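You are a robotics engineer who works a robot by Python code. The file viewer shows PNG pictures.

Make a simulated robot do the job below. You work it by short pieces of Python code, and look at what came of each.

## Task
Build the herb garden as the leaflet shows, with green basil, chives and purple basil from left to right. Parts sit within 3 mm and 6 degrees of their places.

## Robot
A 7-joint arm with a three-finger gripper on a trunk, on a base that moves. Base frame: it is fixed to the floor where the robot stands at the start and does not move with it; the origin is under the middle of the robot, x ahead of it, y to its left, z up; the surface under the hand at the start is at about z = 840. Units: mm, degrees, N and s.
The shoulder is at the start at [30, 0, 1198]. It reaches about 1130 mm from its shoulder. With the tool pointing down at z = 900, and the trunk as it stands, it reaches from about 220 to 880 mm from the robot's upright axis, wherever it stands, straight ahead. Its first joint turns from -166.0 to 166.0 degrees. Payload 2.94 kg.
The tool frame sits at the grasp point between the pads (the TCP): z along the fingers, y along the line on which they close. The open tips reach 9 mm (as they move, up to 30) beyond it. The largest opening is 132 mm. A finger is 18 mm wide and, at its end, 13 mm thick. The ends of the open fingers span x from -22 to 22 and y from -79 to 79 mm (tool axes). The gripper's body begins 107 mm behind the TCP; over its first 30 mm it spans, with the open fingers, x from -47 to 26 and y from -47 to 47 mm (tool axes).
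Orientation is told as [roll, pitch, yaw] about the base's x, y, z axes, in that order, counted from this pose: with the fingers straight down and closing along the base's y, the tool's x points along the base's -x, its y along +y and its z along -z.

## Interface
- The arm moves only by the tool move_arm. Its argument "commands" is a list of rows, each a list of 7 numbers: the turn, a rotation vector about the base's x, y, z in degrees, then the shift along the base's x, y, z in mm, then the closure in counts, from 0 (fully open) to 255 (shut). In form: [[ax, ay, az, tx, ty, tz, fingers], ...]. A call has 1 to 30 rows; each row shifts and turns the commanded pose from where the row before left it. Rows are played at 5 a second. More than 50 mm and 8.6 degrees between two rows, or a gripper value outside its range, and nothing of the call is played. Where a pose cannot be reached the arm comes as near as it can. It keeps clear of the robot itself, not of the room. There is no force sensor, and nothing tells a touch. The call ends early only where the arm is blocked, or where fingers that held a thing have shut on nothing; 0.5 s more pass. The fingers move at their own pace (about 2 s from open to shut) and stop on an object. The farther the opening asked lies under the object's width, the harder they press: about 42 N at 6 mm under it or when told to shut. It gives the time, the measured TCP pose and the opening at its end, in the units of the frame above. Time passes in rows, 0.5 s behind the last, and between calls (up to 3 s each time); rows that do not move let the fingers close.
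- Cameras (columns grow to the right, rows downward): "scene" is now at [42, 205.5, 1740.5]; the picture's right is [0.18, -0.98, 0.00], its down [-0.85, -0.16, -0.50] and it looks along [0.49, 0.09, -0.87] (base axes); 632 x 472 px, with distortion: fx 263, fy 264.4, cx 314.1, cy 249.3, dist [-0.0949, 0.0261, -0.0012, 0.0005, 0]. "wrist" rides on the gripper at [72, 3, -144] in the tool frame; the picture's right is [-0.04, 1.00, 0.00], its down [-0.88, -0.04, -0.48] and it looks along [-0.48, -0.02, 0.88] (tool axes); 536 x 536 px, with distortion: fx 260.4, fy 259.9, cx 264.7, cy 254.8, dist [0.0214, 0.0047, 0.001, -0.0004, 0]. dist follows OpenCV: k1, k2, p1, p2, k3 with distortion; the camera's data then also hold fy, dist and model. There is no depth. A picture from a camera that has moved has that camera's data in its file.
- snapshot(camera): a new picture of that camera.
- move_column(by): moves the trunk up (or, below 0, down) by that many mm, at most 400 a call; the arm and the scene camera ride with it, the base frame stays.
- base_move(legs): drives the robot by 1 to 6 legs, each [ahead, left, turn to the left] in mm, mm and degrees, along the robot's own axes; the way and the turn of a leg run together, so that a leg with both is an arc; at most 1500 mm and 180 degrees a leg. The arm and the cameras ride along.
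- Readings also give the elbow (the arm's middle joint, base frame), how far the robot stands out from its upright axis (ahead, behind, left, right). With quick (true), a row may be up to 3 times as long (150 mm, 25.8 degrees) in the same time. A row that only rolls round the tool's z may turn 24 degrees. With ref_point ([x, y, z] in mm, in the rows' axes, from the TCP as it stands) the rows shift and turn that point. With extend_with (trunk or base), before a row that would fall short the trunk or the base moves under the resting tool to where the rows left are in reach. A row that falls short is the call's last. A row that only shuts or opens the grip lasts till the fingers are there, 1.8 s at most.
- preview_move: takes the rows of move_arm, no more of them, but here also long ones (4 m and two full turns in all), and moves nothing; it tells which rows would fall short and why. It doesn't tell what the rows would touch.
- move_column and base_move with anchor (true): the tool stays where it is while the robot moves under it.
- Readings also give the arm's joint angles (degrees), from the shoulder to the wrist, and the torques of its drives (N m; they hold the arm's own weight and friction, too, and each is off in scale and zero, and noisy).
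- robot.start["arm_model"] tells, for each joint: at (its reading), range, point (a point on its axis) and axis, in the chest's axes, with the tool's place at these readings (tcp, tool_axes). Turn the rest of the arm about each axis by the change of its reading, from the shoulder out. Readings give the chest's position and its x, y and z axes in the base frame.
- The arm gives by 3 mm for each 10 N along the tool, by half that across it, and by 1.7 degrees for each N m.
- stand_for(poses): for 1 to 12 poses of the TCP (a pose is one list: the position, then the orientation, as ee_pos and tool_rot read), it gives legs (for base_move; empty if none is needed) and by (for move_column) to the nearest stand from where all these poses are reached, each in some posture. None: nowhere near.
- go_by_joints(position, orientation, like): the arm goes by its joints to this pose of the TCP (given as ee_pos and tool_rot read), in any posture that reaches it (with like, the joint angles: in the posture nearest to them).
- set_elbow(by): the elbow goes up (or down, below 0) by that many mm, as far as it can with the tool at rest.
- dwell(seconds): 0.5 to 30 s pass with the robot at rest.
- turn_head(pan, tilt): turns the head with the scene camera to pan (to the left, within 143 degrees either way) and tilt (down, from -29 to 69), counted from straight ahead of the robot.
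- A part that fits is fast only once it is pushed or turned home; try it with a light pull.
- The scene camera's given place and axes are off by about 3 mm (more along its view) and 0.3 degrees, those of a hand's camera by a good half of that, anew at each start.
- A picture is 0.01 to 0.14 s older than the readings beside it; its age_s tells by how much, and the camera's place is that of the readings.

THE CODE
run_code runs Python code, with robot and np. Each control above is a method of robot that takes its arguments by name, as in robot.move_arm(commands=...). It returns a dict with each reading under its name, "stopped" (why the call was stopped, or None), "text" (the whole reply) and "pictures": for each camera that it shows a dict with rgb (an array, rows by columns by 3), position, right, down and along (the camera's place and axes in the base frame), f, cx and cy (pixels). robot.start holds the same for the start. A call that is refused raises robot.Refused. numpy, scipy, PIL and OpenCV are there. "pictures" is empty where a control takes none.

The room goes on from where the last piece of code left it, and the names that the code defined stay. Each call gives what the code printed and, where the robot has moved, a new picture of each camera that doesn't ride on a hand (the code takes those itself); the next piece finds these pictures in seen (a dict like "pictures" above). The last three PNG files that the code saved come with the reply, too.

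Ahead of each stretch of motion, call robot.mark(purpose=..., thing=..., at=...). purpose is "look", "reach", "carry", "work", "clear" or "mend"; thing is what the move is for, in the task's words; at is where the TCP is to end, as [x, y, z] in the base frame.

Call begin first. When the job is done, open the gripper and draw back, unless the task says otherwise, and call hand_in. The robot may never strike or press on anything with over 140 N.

Request:
begin()

```text
The code runs in /workdir/runs/start0.
time: 0.0
ee_pos: [518.5, 162.6, 1180.0]
tool_rot: [-0.1, 0.1, 0.0]
width: 132.1
joint angles: [-18.4, 2.2, 18.7, 97.9, 0.0, 60.9, 18.4]
joint torques: [1.23, -21.48, -13.34, -15.25, -0.03, -0.11, -0.17]
elbow: [149.5, 38.8, 1612.0]
trunk travel left (down, up): [-261.0, 279.0]
robot x, y, heading: [-0.0, -0.9, 0.0]
stands out: [577.0, 270.0, 289.0, 270.0]
chest position: [4.1, 2.6, 1196.1]
chest axes: [[1.0, 0.0, -0.0037], [0.0, 1.0, -0.002], [0.0037, 0.002, 1.0]]
head pan, tilt: [10.4, 59.9]
at 0 s; pictures: scene
```

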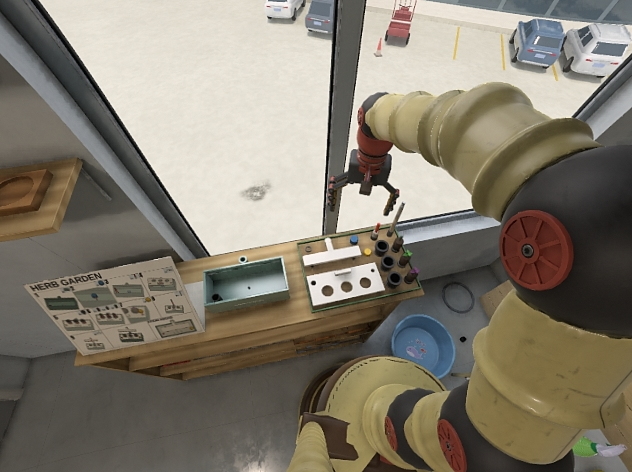

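```python
from PIL import Image
import cv2
print(robot.start.keys())
print(robot.start['text'])
print(robot.start['arm_model'])
s=robot.snapshot(camera='scene'); w=robot.snapshot(camera='wrist')
S0=s['pictures']['scene']; W0=w['pictures']['wrist']
print({k:v for k,v in S0.items() if k!='rgb'}); print({k:v for k,v in W0.items() if k!='rgb'})
def crop(p,box,sc,name):
    im=Image.fromarray(p['rgb']).crop(box); im=im.resize((int(im.width*sc),int(im.height*sc)),Image.LANCZOS); im.save(name)
crop(S0,(15,245,215,365),6,'a.png'); crop(S0,(195,190,435,325),5,'b.png'); crop(W0,(0,0,536,536),2,'c.png')
```

```text
dict_keys(['stopped', 'text', 'time', 'ee_pos', 'tool_rot', 'width', 'joint angles', 'joint torques', 'elbow', 'trunk travel left (down, up)', 'robot x, y, heading', 'stands out', 'chest position', 'chest axes', 'head pan, tilt', 'pictures', 'arm_model'])
time: 0.0
ee_pos: [518.5, 162.6, 1180.0]
tool_rot: [-0.1, 0.1, 0.0]
width: 132.1
joint angles: [-18.4, 2.2, 18.7, 97.9, 0.0, 60.9, 18.4]
joint torques: [1.23, -21.48, -13.34, -15.25, -0.03, -0.11, -0.17]
elbow: [149.5, 38.8, 1612.0]
trunk travel left (down, up): [-261.0, 279.0]
robot x, y, heading: [-0.0, -0.9, 0.0]
stands out: [577.0, 270.0, 289.0, 270.0]
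chest position: [4.1, 2.6, 1196.1]
chest axes: [[1.0, 0.0, -0.0037], [0.0, 1.0, -0.002], [0.0037, 0.002, 1.0]]
head pan, tilt: [10.4, 59.9]
{'at': [-18.39, 2.24, 18.74, 97.92, 0.01, 60.93, 18.38], 'range': [[-164.0, 164.0], [-84.0, 118.0], [-26.0, 95.0], [2.0, 147.0], [-164.0, 164.0], [-115.0, 115.0], [-172.0, 172.0]], 'point': [[26.3, -2.1, -176.8], [25.6, -2.4, 1.2], [33.1, -0.1, 224.6], [145.2, 37.0, 419.0], [274.1, 79.9, 392.1], [507.8, 157.7, 257.5], [508.2, 157.9, 187.5]], 'axis': [[0.0037, 0.002, -1.0], [-0.3154, 0.9489, 0.0008], [-0.3154, 0.9489, 0.0008], [-0.3154, 0.9489, 0.0008], [0.8325, 0.2771, -0.4797], [-0.3154, 0.949, 0.0008], [0.0064, 0.003, -1.0]], 'slides': [False, False, False, False, False, False, False], 'tcp': [509.5, 158.5, -10.5], 'tool_axes': [[-1.0, 0.0, -0.0064], [0.0, 1.0, 0.003], [0.0064, 0.003, -1.0]]}
{'position': array([  42. ,  205.5, 1740.5]), 'right': array([ 0.1804, -0.9836,  0.0013]), 'down': array([-0.853 , -0.1571, -0.4978]), 'along': array([ 0.4898,  0.0887, -0.8673]), 'f': 263.0, 'cx': 314.1, 'cy': 249.3, 'fy': 264.4, 'dist': array([-0.0949,  0.0261, -0.0012,  0.0005,  0.    ]), 'model': 'radial', 'age_s': 0.015}
{'position': array([ 446.9,  166. , 1323.8]), 'right': array([ 0.0431,  0.9991, -0.0022]), 'down': array([ 0.8789, -0.0369,  0.4754]), 'along': array([ 0.4749, -0.0224, -0.8797]), 'f': 260.4, 'cx': 264.7, 'cy': 254.8, 'fy': 259.9, 'dist': array([ 0.0214,  0.0047,  0.001 , -0.0004,  0.    ]), 'model': 'radial', 'age_s': 0.021}
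at 0 s; pictures: a.png, b.png, c.png
```

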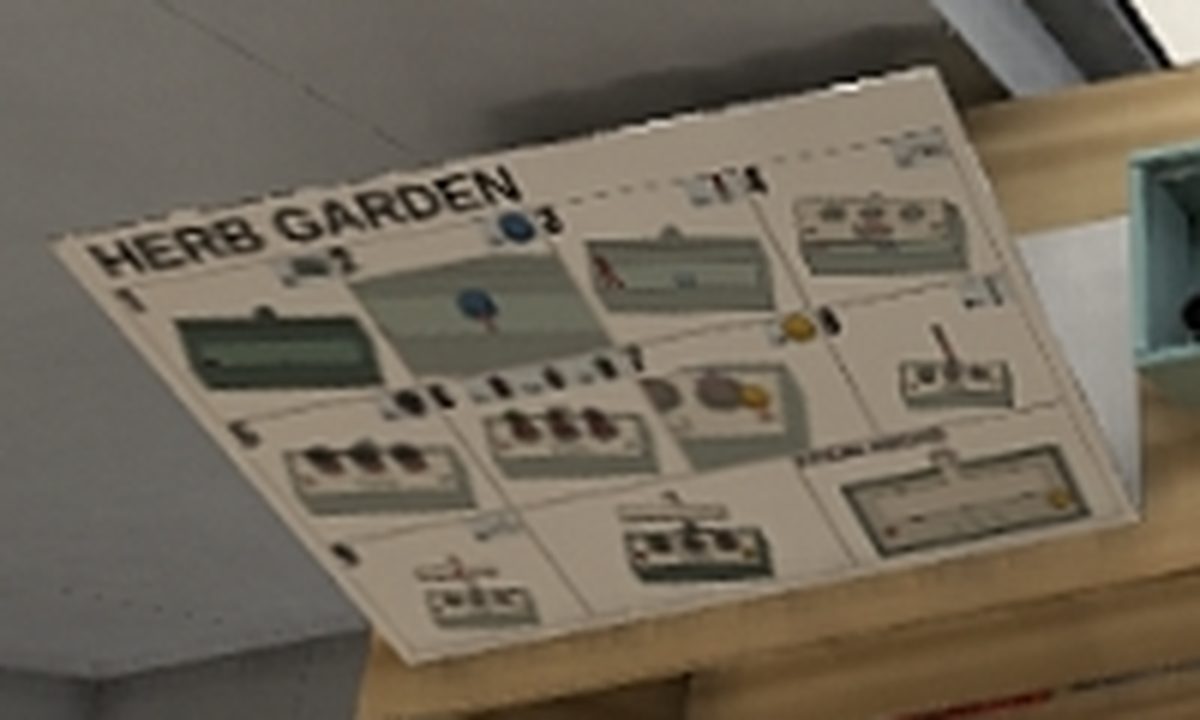

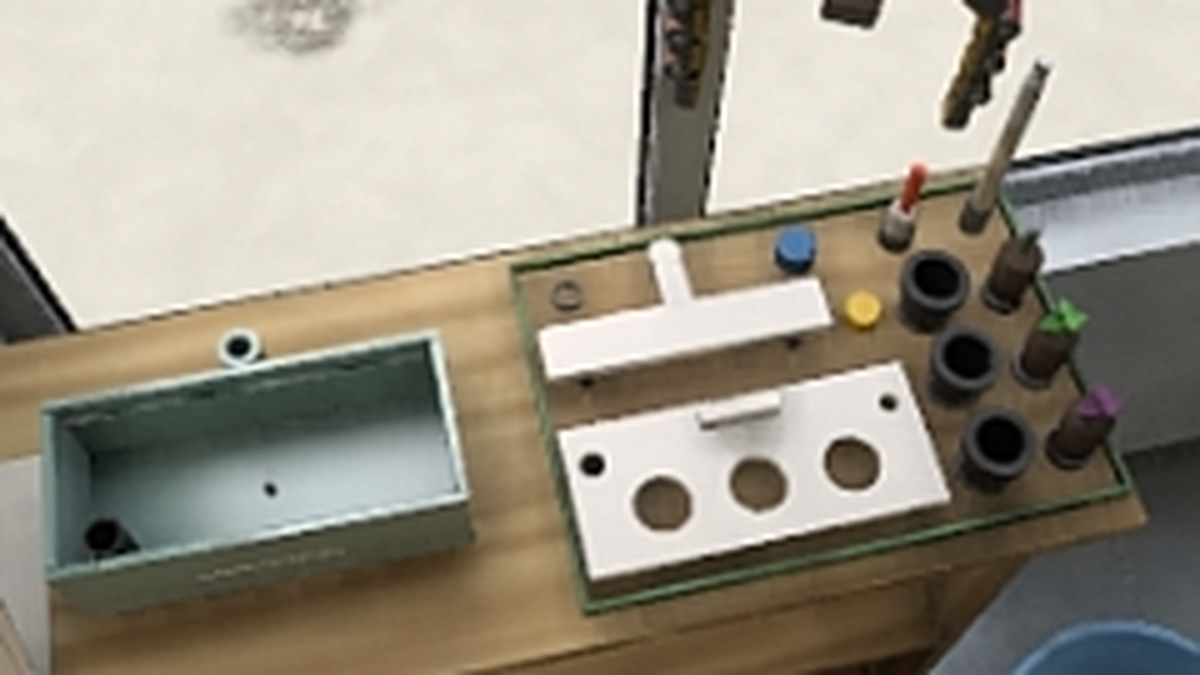

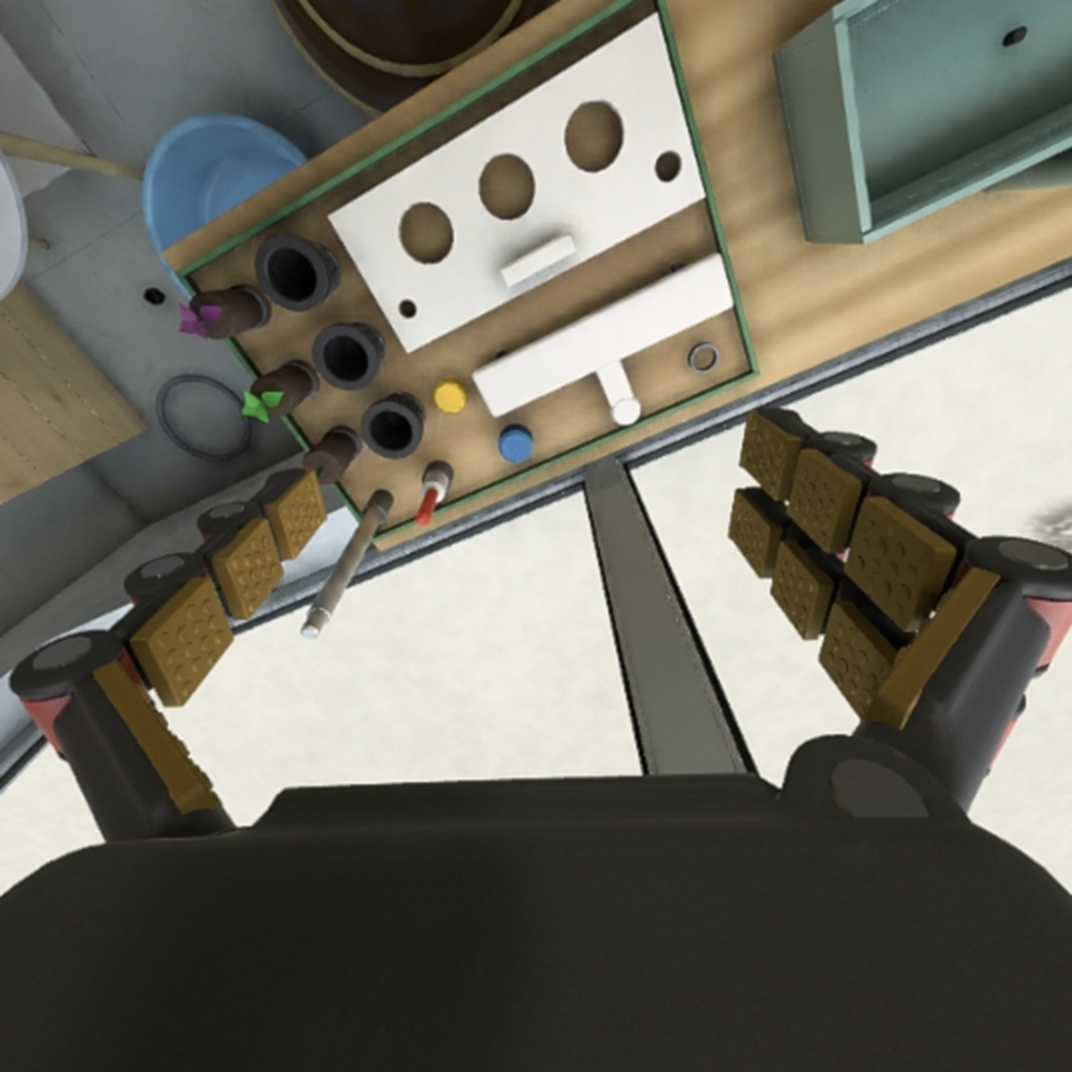

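```python
from scipy.spatial.transform import Rotation as Rot
from scipy.optimize import least_squares
np.set_printoptions(precision=2,suppress=True,linewidth=150)
def KK(p): return np.array([[p['f'],0,p['cx']],[0,p.get('fy',p['f']),p['cy']],[0,0,1.]])
def RR(p):
    R=np.array([p['right'],p['down'],p['along']],float); u,_,v=np.linalg.svd(R); return u@v
def proj(p,X):
    X=np.asarray(X,float); sh=X.shape[:-1]; c=(X.reshape(-1,3)-p['position'])@RR(p).T
    x=c[:,0]/c[:,2]; y=c[:,1]/c[:,2]; k1,k2,p1,p2,k3=p['dist']; r2=x*x+y*y
    g=1+k1*r2+k2*r2**2+k3*r2**3
    xd=x*g+2*p1*x*y+p2*(r2+2*x*x); yd=y*g+p1*(r2+2*y*y)+2*p2*x*y
    o=np.stack([p['f']*xd+p['cx'],p['fy']*yd+p['cy']],-1); o[c[:,2]<=0]=-1e4
    return o.reshape(sh+(2,))
def ray(p,uv):
    n=cv2.undistortPointsIter(np.array([[uv]],float),KK(p),np.array(p['dist'],float),None,None,(cv2.TERM_CRITERIA_COUNT|cv2.TERM_CRITERIA_EPS,100,1e-9))[0,0]
    d=np.array([n[0],n[1],1])@RR(p); return d/np.linalg.norm(d)
def onz(p,uv,z):
    d=ray(p,uv); return p['position']+d*(z-p['position'][2])/d[2]
def tri(obs):
    A=np.zeros((3,3)); b=np.zeros(3)
    for p,uv in obs:
        d=ray(p,uv); M=np.eye(3)-np.outer(d,d); A+=M; b+=M@p['position']
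    X=np.linalg.solve(A,b); return X,[np.round(proj(p,X)-uv,1) for p,uv in obs]
def un(box,sc,x,y): return (box[0]+(x+.5)/sc-.5, box[1]+(y+.5)/sc-.5)
sb=lambda x,y:un((195,190),5,x,y); wb=lambda x,y:un((0,0),2,x,y)
pts={'lidNL':((592,580),(657,13)),'lidNR':((949,498),(329,216)),'lidFR':((899,362),(409,352)),'lidFL':((558,432),(705,197)),
'blue':((796,243),(515,445)),'yellow':((862,308),(450,397)),'redtop':((918,168),(423,519)),'poletop':((1043,65),(310,632)),
'pot1':((934,276),(392,430)),'pot2':((965,355),(345,357)),'pot3':((1000,437),(293,272)),'tankFR':((438,332),(864,243)),'tankNR':((468,497),(832,8)),
'peg':((270,489),(1014,36)),'ring':((567,294),(703,357)),'lampcap':((664,250),(626,411)),'trayFL':((513,268),(755,375)),'trayNR':((1130,487),(178,275)),
'lampNR':((832,322),(473,373)),'lampFR':((817,278),(495,416)),'lampFL':((538,331),(734,305)),'green':((1065,318),(262,405)),'purple':((1100,403),(199,319))}
for k,(a,b) in pts.items(): print(k,*tri([(S0,sb(*a)),(W0,wb(*b))]))
```

```text
lidNL [324.35 258.69 842.16] [array([0.4, 0.2]), array([1.1, 0.2])]
lidNR [431.5   10.66 845.41] [array([ 1.3, -0.2]), array([ 2.8, -0.9])]
lidFR [540.32  54.31 836.8 ] [array([ 0.9, -0.1]), array([ 1.9, -0.6])]
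lidFL [432.42 305.17 839.62] [array([0.2, 0.1]), array([0.5, 0.2])]
blue [640.1  144.52 825.07] [array([0.8, 0.1]), array([ 1.5, -0. ])]
yellow [584.37  86.26 834.  ] [array([ 0.9, -0.1]), array([ 1.9, -0.4])]
redtop [670.01  63.23 914.76] [array([ 1.1, -0.5]), array([ 2.1, -1.4])]
poletop [ 676.85    7.23 1047.88] [array([ 0.5, -1.7]), array([ 0.8, -4.4])]
pot1 [599.5   38.23 875.36] [array([ 1.1, -0.4]), array([ 2.3, -1.1])]
pot2 [532.96  11.84 879.39] [array([ 1.3, -0.4]), array([ 2.7, -1.3])]
pot3 [468.33 -14.14 882.74] [array([ 0.9, -0.3]), array([ 2.1, -0.9])]
tankFR [467.52 400.74 902.73] [array([-0.2, -0.2]), array([-0.6, -0.4])]
tankNR [344.99 347.76 907.34] [array([0.3, 0.2]), array([1. , 0.4])]
peg [350.38 506.45 834.49] [array([0.1, 0.2]), array([0.5, 0.2])]
ring [561.32 324.26 819.76] [array([0.1, 0.1]), array([0.2, 0.1])]
lampcap [605.71 251.91 836.81] [array([0.3, 0.2]), array([0.6, 0.3])]
trayFL [579.68 374.41 818.47] [array([-0.3, -0.3]), array([-0.7, -0.5])]
trayNR [ 468.08 -125.26  840.1 ] [array([ 1.4, -0.8]), array([ 3.1, -2. ])]
lampNR [560.3  110.79 845.31] [array([0.7, 0. ]), array([ 1.5, -0.2])]
lampFR [606.69 125.77 830.58] [array([0.5, 0.1]), array([ 1. , -0.1])]
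lampFL [512.99 338.   841.61] [array([-0.1, -0.1]), array([-0.2, -0.1])]
green [561.51 -53.11 908.52] [array([ 1.1, -0.7]), array([ 2.4, -2. ])]
purple [494.42 -77.73 912.15] [array([ 1.3, -0.7]), array([ 2.9, -2. ])]
at 0 s; pictures: none, as the robot has not moved
```

```python
la=lambda x,y:un((15,245),6,x,y)
LC=[la(410,665),la(1140,519),la(934,66),la(48,237)]
ZT=826
a=onz(S0,LC[0],ZT); b=onz(S0,LC[1],ZT); print(a,b,np.linalg.norm(a-b))
e=(b-a)/np.linalg.norm(b-a); n=np.array([-e[1],e[0],0]); print(e,n)
def f(q):
    up=n*q[0]+np.array([0,0,q[1]]); return np.r_[proj(S0,b+up)-LC[2],proj(S0,a+up)-LC[3]]
r=least_squares(f,[100,200]); print(r.x,r.fun)
up=n*r.x[0]+np.array([0,0,r.x[1]]); LEAF=(a,b,up); print('centre',(a+b+up)/2, a+up,b+up)
def avg(cam,n=6):
    ps=[robot.snapshot(camera=cam)['pictures'][cam] for _ in range(n)]
    p=dict(ps[-1]); p['rgb']=np.mean([q['rgb'].astype(float) for q in ps],0).round().astype(np.uint8); return p
def rect(p,o,ex,ey,w,h,name=None):
    g=np.asarray(o)+np.arange(w)[None,:,None]*np.asarray(ex)+np.arange(h)[:,None,None]*np.asarray(ey)
    m=proj(p,g).astype(np.float32); im=cv2.remap(p['rgb'],m[...,0],m[...,1],cv2.INTER_CUBIC)
    if name: Image.fromarray(im).save(name)
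    return im
S0=avg('scene',8); W0=avg('wrist',8)
rect(S0,a+up,(b-a)/1300,-up/900,1300,900,'a.png')
crop(W0,(70,90,290,330),5,'b.png'); crop(W0,(200,80,400,230),6,'c.png')
print(robot.snapshot(camera='scene')['text'])
```

```text
[  -2.46 1010.47  826.  ] [168.08 614.95 826.  ] 430.7241376359267
[ 0.4  -0.92  0.  ] [0.92 0.4  0.  ]
[158.23 264.73] [-0.19 -0.19  0.1   0.2 ]
centre [155.46 844.03 958.36] [ 142.84 1073.12 1090.73] [ 313.38  677.6  1090.73]
taken
at 0 s; pictures: a.png, b.png, c.png
```

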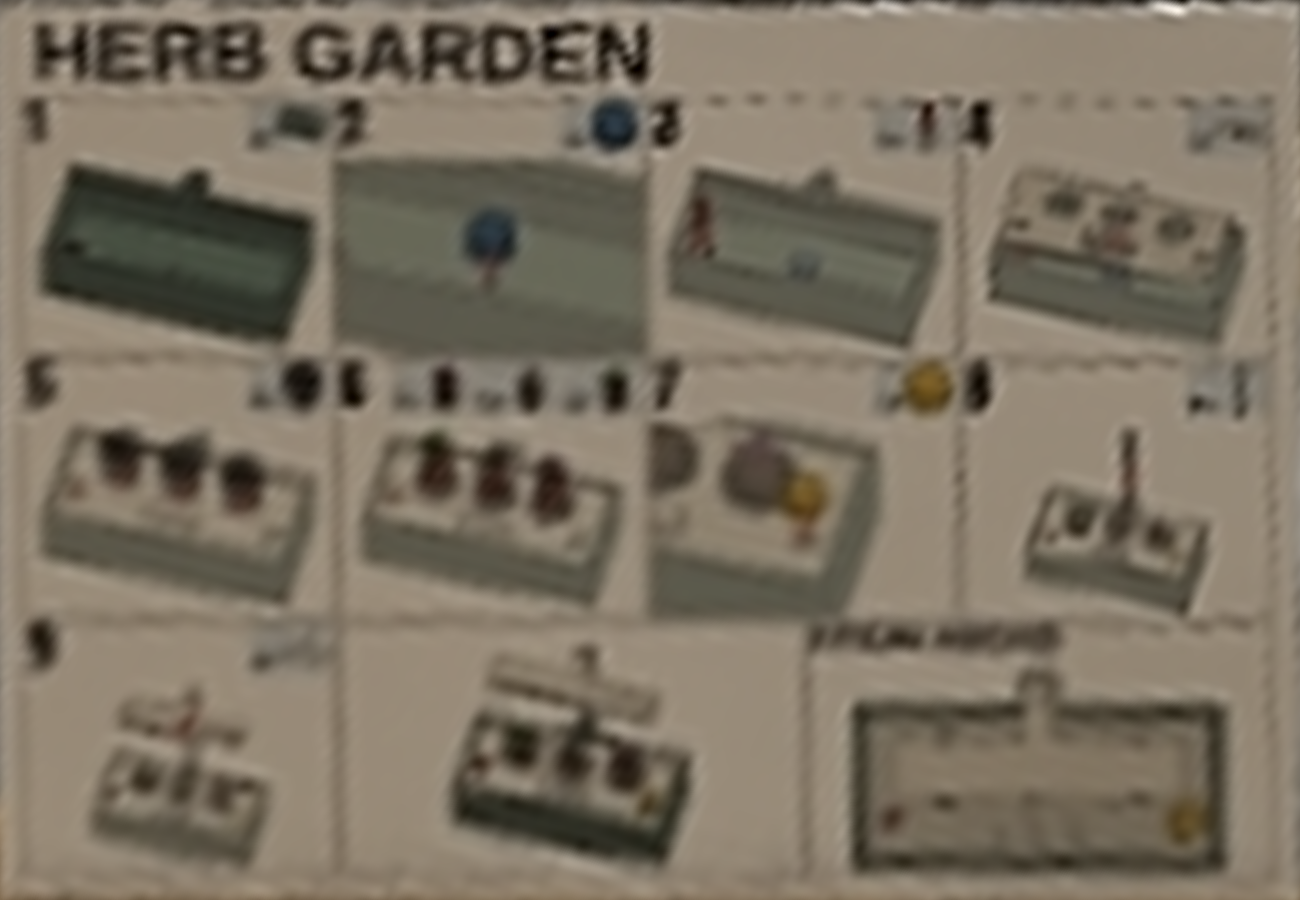

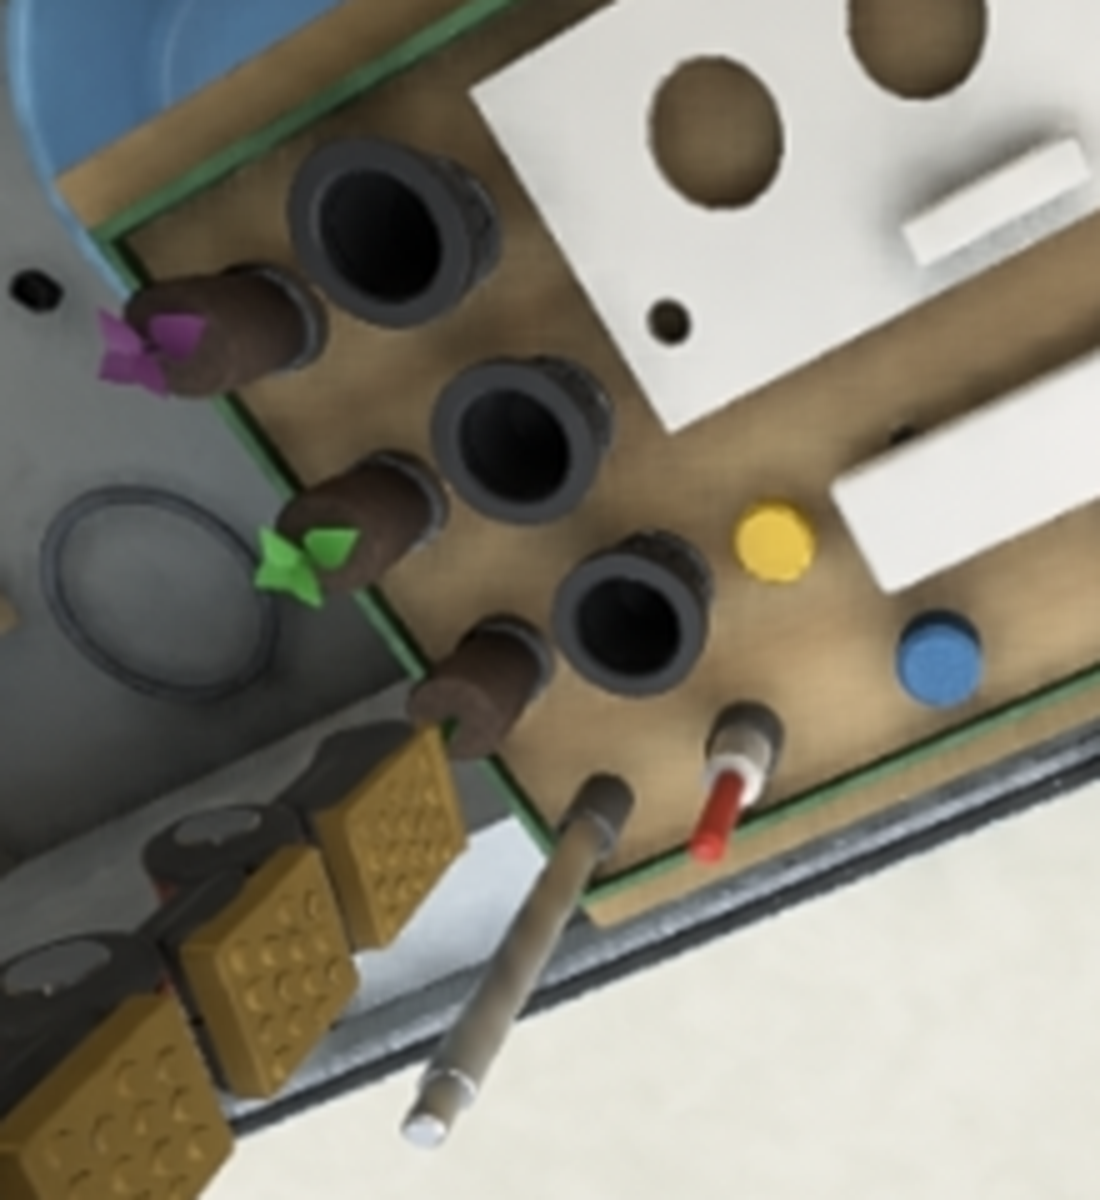

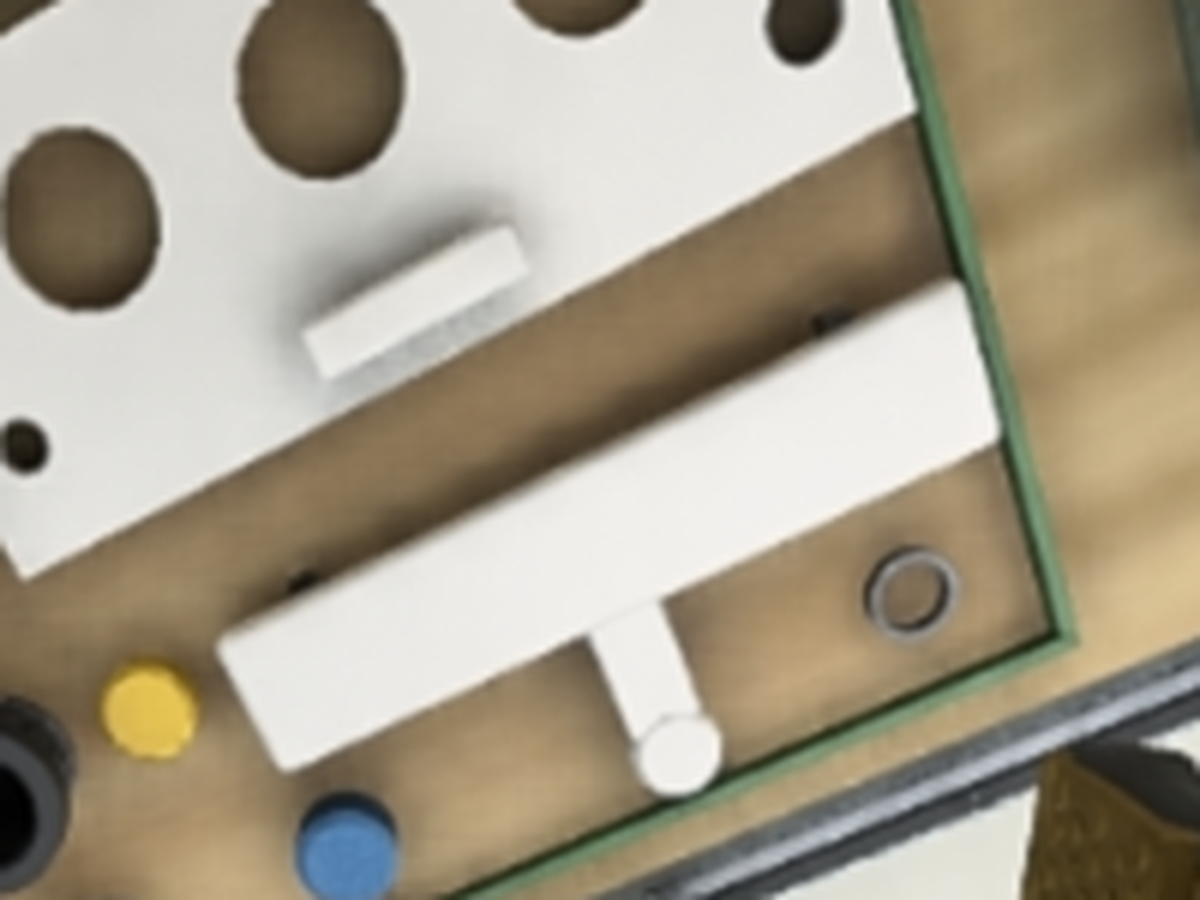

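```python
TH=np.radians(23.3); U=np.array([np.cos(TH),np.sin(TH),0]); V=np.array([-np.sin(TH),np.cos(TH),0]); Z=np.array([0,0,1.])
B=np.array([U,V,Z]); tob=lambda X:np.asarray(X)@B.T; frb=lambda x:np.asarray(x,float)@B
for sa,wa in [((324,225),(313,235)),((337,225),(292,245)),((330,100),(360,345)),((349,100),(315,350))]:
    d1=ray(S0,sa)[:2]; d2=ray(W0,wa)[:2]; t=np.linalg.solve(np.c_[d1,-d2],W0['position'][:2]-S0['position'][:2]); print(tob(np.r_[S0['position'][:2]+t[0]*d1,0]))
for k,(a_,b_) in pts.items(): print(k,tob(tri([(S0,sb(*a_)),(W0,wb(*b_))])[0]))
R0=np.diag([-1.,1,-1])
def Rtool(rpy): return Rot.from_euler('xyz',rpy,degrees=True).as_matrix()@R0
print(s.keys())
Rt=Rtool(robot.start['tool_rot']); print((W0['position']-robot.start['ee_pos'])@Rt, RR(W0)@Rt)
def ortho(p,uc,vc,z,half,res=0.25,name=None):
    hu,hv=(half,half) if np.isscalar(half) else half
    return rect(p,frb([uc+hu,vc+hv,z]),-V*res,-U*res,int(2*hv/res),int(2*hu/res),name)
ortho(W0,540,-90,840,(180,240),0.4,'a.png'); ortho(S0,540,100,840,(200,440),0.7,'b.png')
crop(S0,(310,130,420,230),8,'c.png')
```

```text
[802.97 -33.37   0.  ]
[800.58 -97.29   0.  ]
[798.87 -28.92   0.  ]
[ 861.79 -108.33    0.  ]
lidNL [400.22 109.3  842.16]
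lidNR [ 400.53 -160.89  845.41]
lidFR [ 517.74 -163.84  836.8 ]
lidFL [517.86 109.24 839.62]
blue [ 645.06 -120.46  825.07]
yellow [ 570.83 -151.92  834.  ]
redtop [ 640.38 -206.94  914.76]
poletop [ 624.51 -261.09 1047.88]
pot1 [ 565.73 -202.02  875.36]
pot2 [ 494.17 -199.93  879.39]
pot3 [ 424.55 -198.23  882.74]
tankFR [587.9  183.13 902.73]
tankNR [454.41 182.94 907.34]
peg [522.13 326.56 834.49]
ring [643.8   75.79 819.76]
lampcap [655.96  -8.22 836.81]
trayFL [680.5  114.59 818.47]
trayNR [ 380.36 -300.19  840.1 ]
lampNR [ 558.43 -119.87  845.31]
lampFR [ 606.96 -124.47  830.58]
lampFL [604.85 107.52 841.61]
green [ 494.7  -270.88  908.52]
purple [ 423.35 -266.96  912.15]
dict_keys(['stopped', 'text', 'taken', 'pictures'])
[  71.85    3.15 -143.68] [[-0.04  1.    0.  ]
 [-0.88 -0.04 -0.48]
 [-0.48 -0.02  0.88]]
at 0 s; pictures: a.png, b.png, c.png
```

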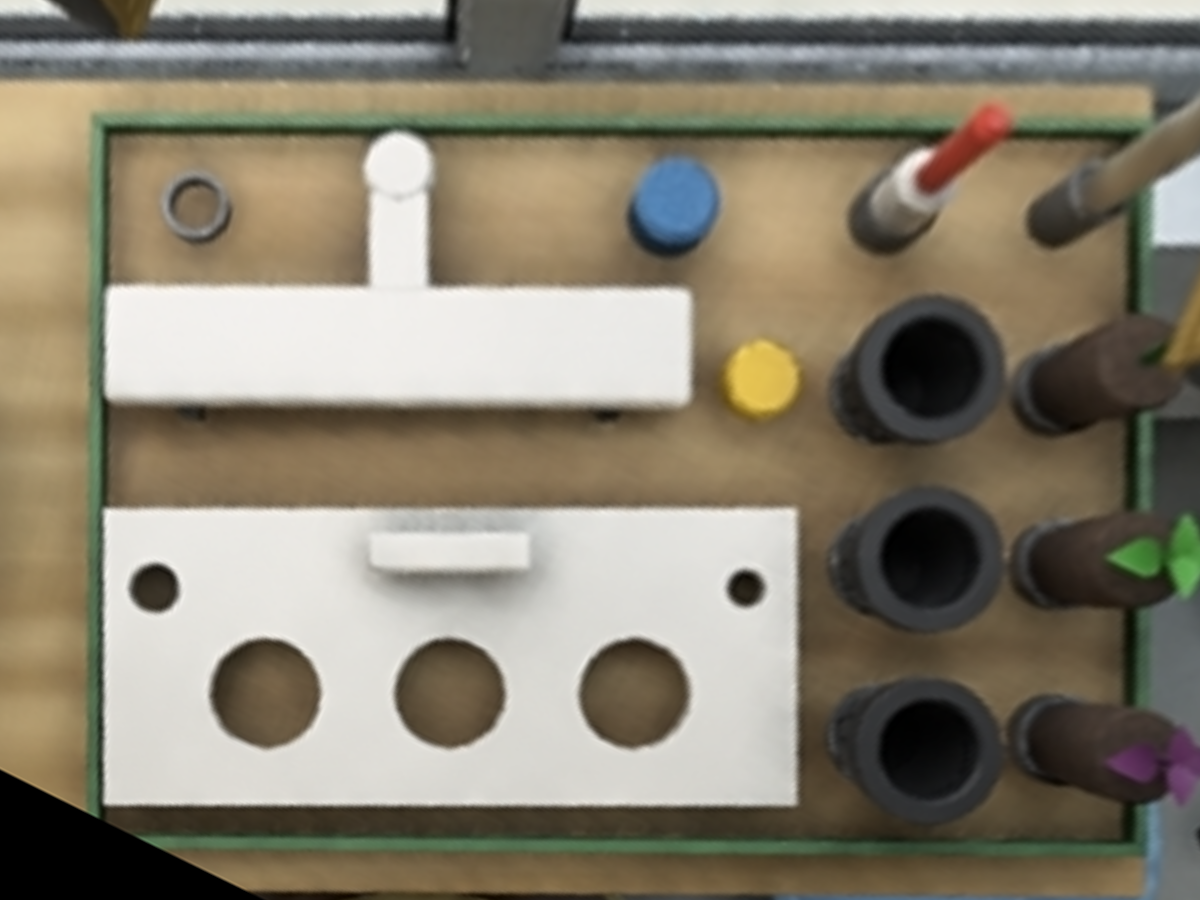

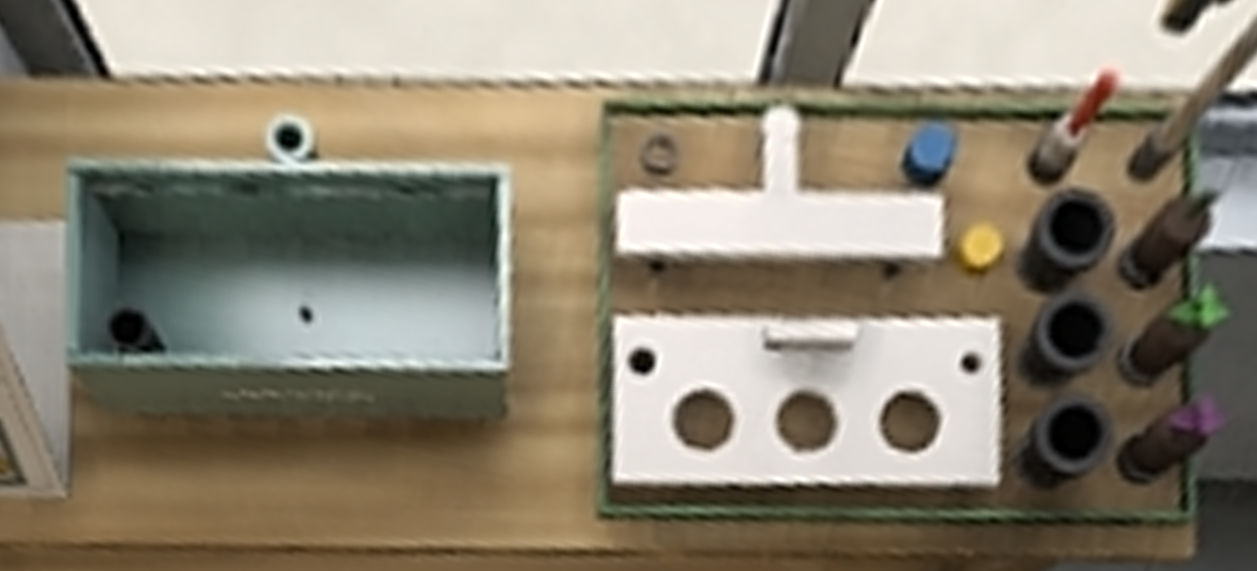

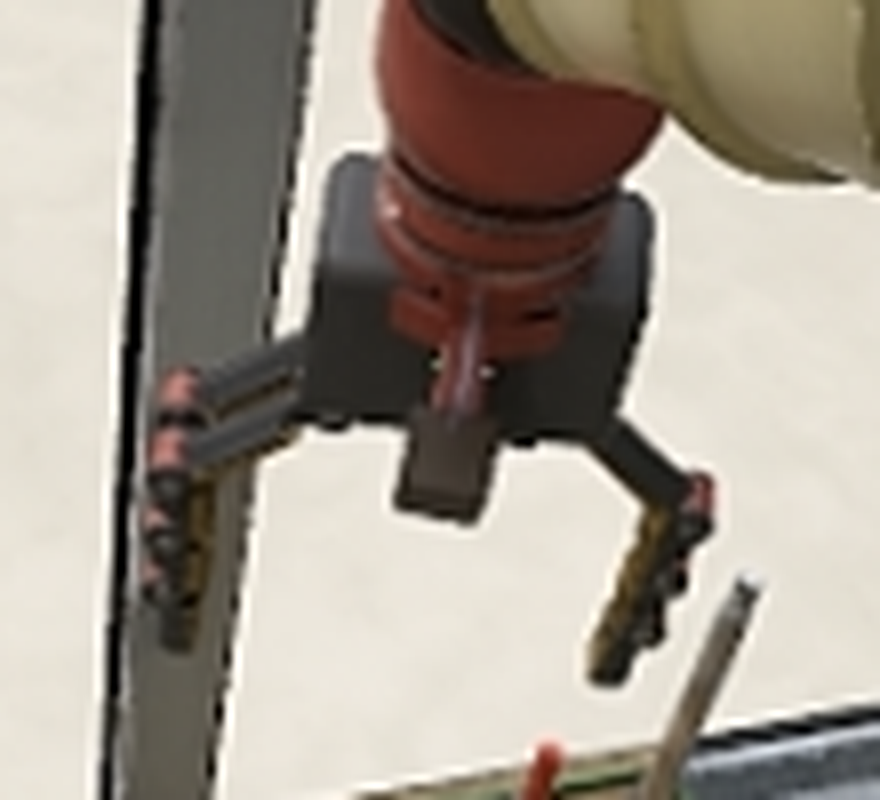

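```python
import pickle
from scipy.interpolate import interp1d
ST={'pos':np.array(robot.start['ee_pos'],float),'R':Rtool(robot.start['tool_rot']),'yaw':0.0,'g':0,'last':robot.start}
VIEWS={}; SCN={}
def keep(name,p=None,n=4):
    p=p or avg('wrist',n); r=ST['last']
    p['ee']=np.array(r['ee_pos'],float); p['rot']=np.array(r['tool_rot'],float); p['width']=r['width']; VIEWS[name]=p
    SCN[name]=avg('scene',4); return p
keep('v0',W0)
def Ryaw(y): return Rot.from_euler('z',y,degrees=True).as_matrix()@R0
def rep(r):
    print('t',r['time'],'bench',tob(r['ee_pos']),'cmd',tob(ST['pos']),'rot',r['tool_rot'],'w',r['width'],'tq',r['joint torques'],'STOP' if r['stopped'] else '',r['stopped'] or '')
def play(rows):
    for i in range(0,len(rows),30):
        ch=[[float(x) for x in r[:6]]+[int(round(r[6]))] for r in rows[i:i+30]]
        r=robot.move_arm(commands=ch); ST['last']=r
        for c in ch:
            ST['pos']=ST['pos']+np.array(c[3:6]); ST['R']=Rot.from_rotvec(c[:3],degrees=True).as_matrix()@ST['R']; ST['yaw']+=c[2]; ST['g']=c[6]
        if r['stopped']: print(r['text']); break
    rep(r); return r
def plan(wps,yaw=None,g=None,vmax=42,wmax=8.0,blend=40,yspan=(0,1),gat=0,tilt=None,nmin=2):
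    P=[ST['pos']]+[frb(w) for w in wps]; Q=[P[0]]
    for i in range(1,len(P)-1):
        a,b,c=P[i-1],P[i],P[i+1]; la_=np.linalg.norm(a-b); lc=np.linalg.norm(c-b)
        bl=blend[i-1] if not np.isscalar(blend) else blend
        p0=b+(a-b)/la_*min(bl,la_*.5); p2=b+(c-b)/lc*min(bl,lc*.5)
        Q+=[(1-t)**2*p0+2*t*(1-t)*b+t*t*p2 for t in np.linspace(0,1,12)]
    Q=np.array(Q+[P[-1]]); sl=np.r_[0,np.cumsum(np.linalg.norm(np.diff(Q,axis=0),axis=1)+1e-9)]; L=sl[-1]
    y0=ST['yaw']; y1=y0 if yaw is None else yaw
    E0=Rot.from_matrix(ST['R']@Ryaw(y0).T).as_rotvec(degrees=True); E1=E0 if (tilt is None and yaw is None) else (np.zeros(3) if tilt is None else frb(tilt))
    for n in range(nmin,200):
        k=np.arange(n)+.5; wv=np.minimum(1,np.minimum(k,n-k)/2.5); s_=np.r_[0,np.cumsum(wv)]/wv.sum()
        s_=np.clip(s_,0,1); X=interp1d(sl/L,Q,axis=0)(s_); fy=np.clip((s_-yspan[0])/(yspan[1]-yspan[0]),0,1); Y=y0+(y1-y0)*fy
        if np.linalg.norm(np.diff(X,axis=0),axis=1).max()<=vmax and np.abs(np.diff(Y)).max()<=wmax: break
    Rs=[Rot.from_rotvec(E0+(E1-E0)*f_,degrees=True).as_matrix()@Ryaw(y) for y,f_ in zip(Y,fy)]
    return [list(Rot.from_matrix(Rs[i+1]@Rs[i].T).as_rotvec(degrees=True))+list(X[i+1]-X[i])+[ST['g'] if (g is None or s_[i+1]<gat) else g] for i in range(n)]
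def go(wps,**k): return play(plan(wps,**k))
def grip(g): return play([[0,0,0,0,0,0,g]])
def mark(p,t,at): robot.mark(purpose=p,thing=t,at=[float(x) for x in frb(at)])
print(tob(ST['pos']))
mark('reach','blue pump',[636,-118,850])
r=go([[620,-108,1020]],yaw=23.3,g=150)
print(r['text'],r['pictures'].keys())
p=keep('v1'); crop(p,(0,0,536,536),2,'a.png')
```

```text
[ 540.53  -55.75 1180.  ]
t 2.6 bench [ 617.54 -108.51 1021.9 ] cmd [ 620. -108. 1020.] rot [0.2, 0.0, 23.3] w 54.4 tq [1.4, -30.26, -15.07, -13.72, -0.11, 0.14, -0.01]  
time: 2.6
ee_pos: [610.1, 144.6, 1021.9]
tool_rot: [0.2, 0.0, 23.3]
width: 54.4
joint angles: [-13.8, 19.3, 24.3, 88.8, 0.3, 47.3, -9.7]
joint torques: [1.4, -30.26, -15.07, -13.72, -0.11, 0.14, -0.01]
elbow: [282.3, 61.9, 1542.3]
joints allow a turn about the tool's z of: [180.0, -160.0]
trunk travel left (down, up): [-261.0, 279.0]
robot x, y, heading: [-0.0, -0.9, 0.0]
stands out: [670.0, 270.0, 289.0, 270.0]
chest position: [7.2, 3.1, 1197.3]
chest axes: [[1.0, 0.0, -0.0047], [0.0, 1.0, -0.0019], [0.0047, 0.0019, 1.0]]
head pan, tilt: [10.4, 59.9] dict_keys([])
at 3 s; pictures: scene, a.png
```

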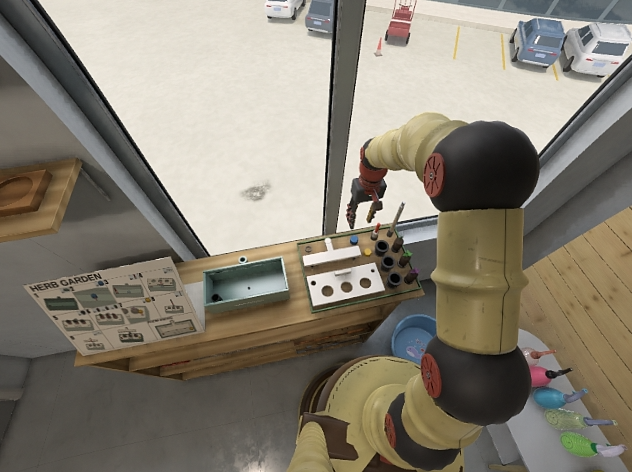

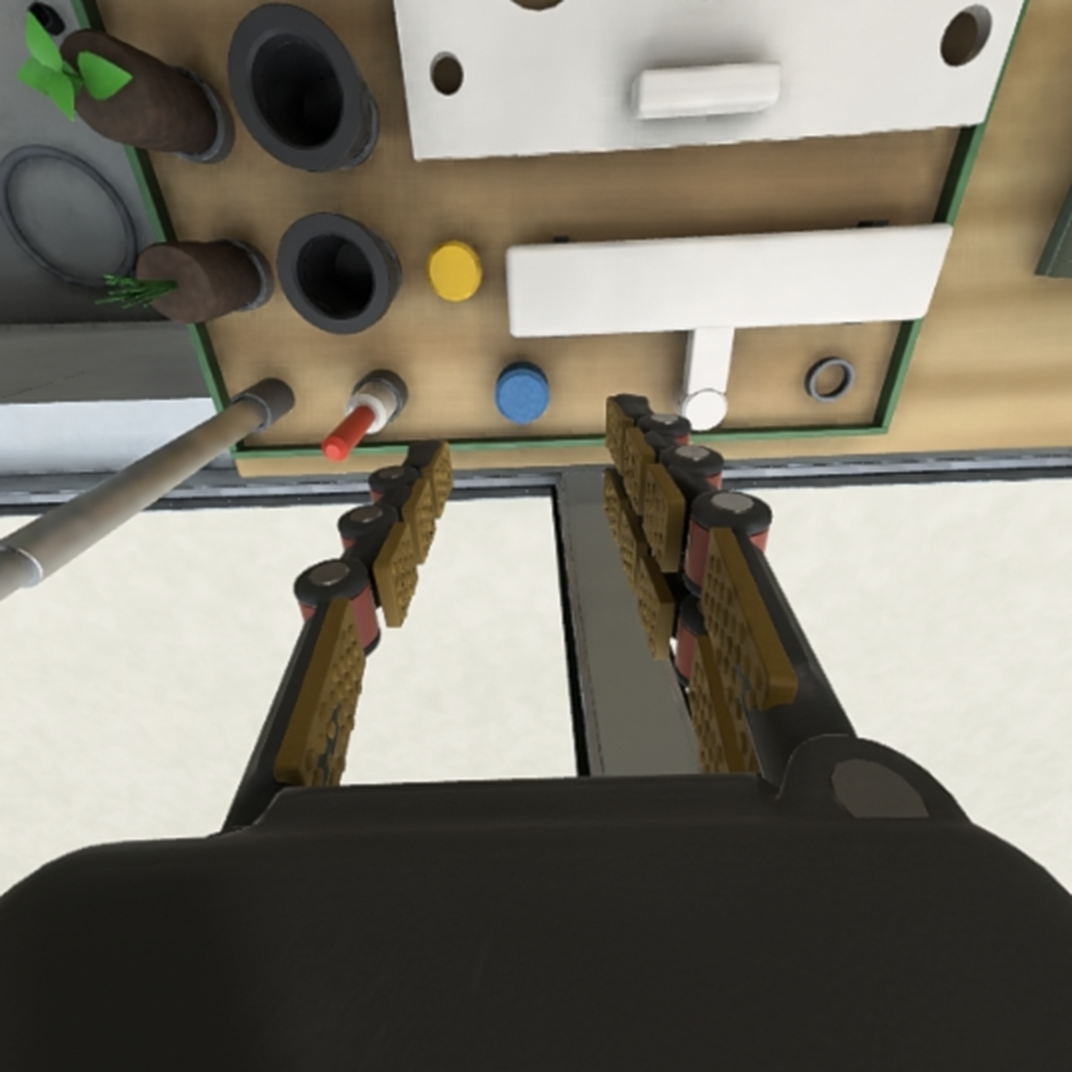

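```python
def cam_in_tool(p): 
    Rt=Rtool(p['rot']); return (p['position']-p['ee'])@Rt, RR(p)@Rt
print(cam_in_tool(VIEWS['v0'])[0],cam_in_tool(VIEWS['v1'])[0])
for i in range(3):
    q=robot.snapshot(camera='wrist')['pictures']['wrist']; print(q['position'],np.round(q['along']*1000,1),np.round(q['right']*1000,1))
print(VIEWS['v1']['position'],VIEWS['v1']['along']*1000)
q=avg('wrist',4)
g1=cv2.cvtColor(q['rgb'],cv2.COLOR_RGB2GRAY).astype(np.float32)[:220]; g0=cv2.cvtColor(VIEWS['v1']['rgb'],cv2.COLOR_RGB2GRAY).astype(np.float32)[:220]
print(cv2.phaseCorrelate(g0,g1))
v0=VIEWS['v0']; v1=VIEWS['v1']
for k,a_,b_ in [('lidFR',(409,352),(415,161)),('lidFL',(705,197),(983,123)),('blue',(515,445),(522,396)),('yellow',(450,397),(455,273)),('red',(423,519),(335,449)),('pot1',(392,430),(333,272)),('pot2',(345,357),(295,87)),('ring',(703,357),(831,380)),('cap',(626,411),(705,410)),('trayFL',(755,375),(889,431)),('lampNR',(473,373),(506,246)),('lampFR',(495,416),(511,337)),('lampFL',(734,305),(925,318)),('h',(408,309),(447,73))]:
    X,e=tri([(v0,wb(*a_)),(v1,wb(*b_))]); print(k,tob(X),e)
crop(v1,(130,170,400,350),4.5,'a.png')
```

```text
[  71.85    3.15 -143.68] [  71.97    2.53 -142.89]
[ 543.2  118.  1164.8] [ 445.4  171.4 -878.8] [-355.1  934.8    2.4]
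[ 543.2  118.  1164.8] [ 445.4  171.4 -878.8] [-355.1  934.8    2.4]
[ 543.2  118.  1164.8] [ 445.4  171.4 -878.8] [-355.1  934.8    2.4]
[ 543.2  118.  1164.8] [ 445.4  171.4 -878.8]
((0.0009085405533255653, 0.4945720375732634), 0.9923237490555877)
lidFR [ 515.5  -160.7   858.74] [array([0.3, 0. ]), array([-0.4, -0.3])]
lidFL [515.47 101.4  866.55] [array([0.3, 0.3]), array([-0.1, -0.7])]
blue [ 629.78 -114.29  869.41] [array([0.3, 0.4]), array([-0.3, -0.8])]
yellow [ 564.4  -146.22  866.69] [array([0.5, 0.2]), array([-0.7, -0.7])]
red [ 625.38 -193.31  955.02] [array([0.2, 0.2]), array([-0.3, -0.4])]
pot1 [ 560.26 -196.01  902.63] [array([-0.2,  0. ]), array([0.3, 0.1])]
pot2 [ 493.45 -198.29  895.72] [array([ 0.2, -0. ]), array([-0.4, -0.2])]
ring [632.75  68.7  854.95] [array([0.3, 0.5]), array([-0.1, -0.9])]
cap [640.97 -10.28 876.43] [array([0.2, 0.3]), array([-0. , -0.5])]
trayFL [661.54 101.42 869.67] [array([0.1, 0.2]), array([ 0. , -0.2])]
lampNR [ 553.86 -118.2   866.53] [array([-0.1, -0. ]), array([0.1, 0.1])]
lampFR [ 597.91 -118.91  864.75] [array([0.3, 0.3]), array([-0.3, -0.6])]
lampFL [597.5   99.4  872.82] [array([0.2, 0.4]), array([-0.1, -0.7])]
h [ 485.2  -140.23  867.42] [array([0.4, 0. ]), array([-0.7, -0.5])]
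at 3 s; pictures: a.png
```

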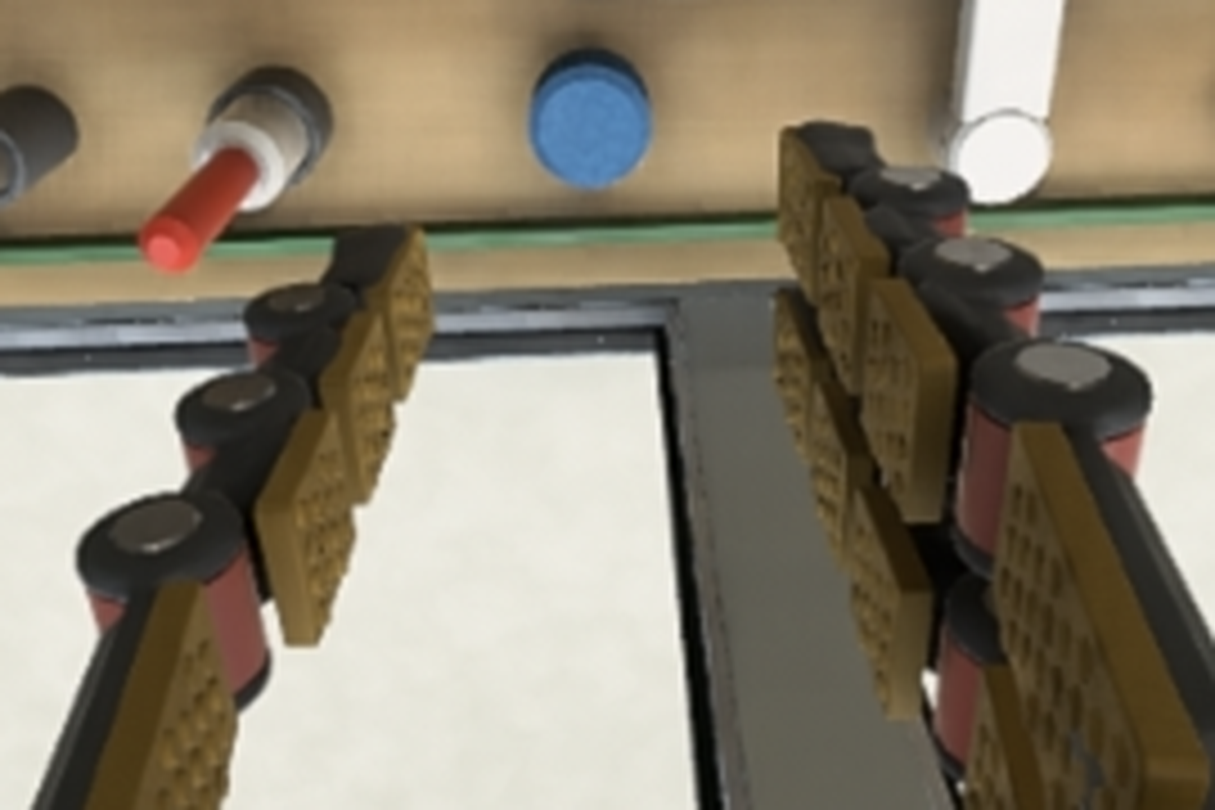

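```python
mark('reach','blue pump',[631,-114,880])
r=go([[632,-114,935]],vmax=30)
p=keep('v2'); crop(p,(0,0,536,536),2,'a.png'); print(cam_in_tool(p)[0])
```

```text
t 4.1 bench [ 630.45 -114.18  937.3 ] cmd [ 632. -114.  935.] rot [0.2, 0.2, 23.2] w 54.4 tq [1.13, -34.19, -15.52, -11.86, -0.08, -0.02, -0.09]  
[  73.74    4.26 -143.43]
at 4 s; pictures: scene, a.png
```

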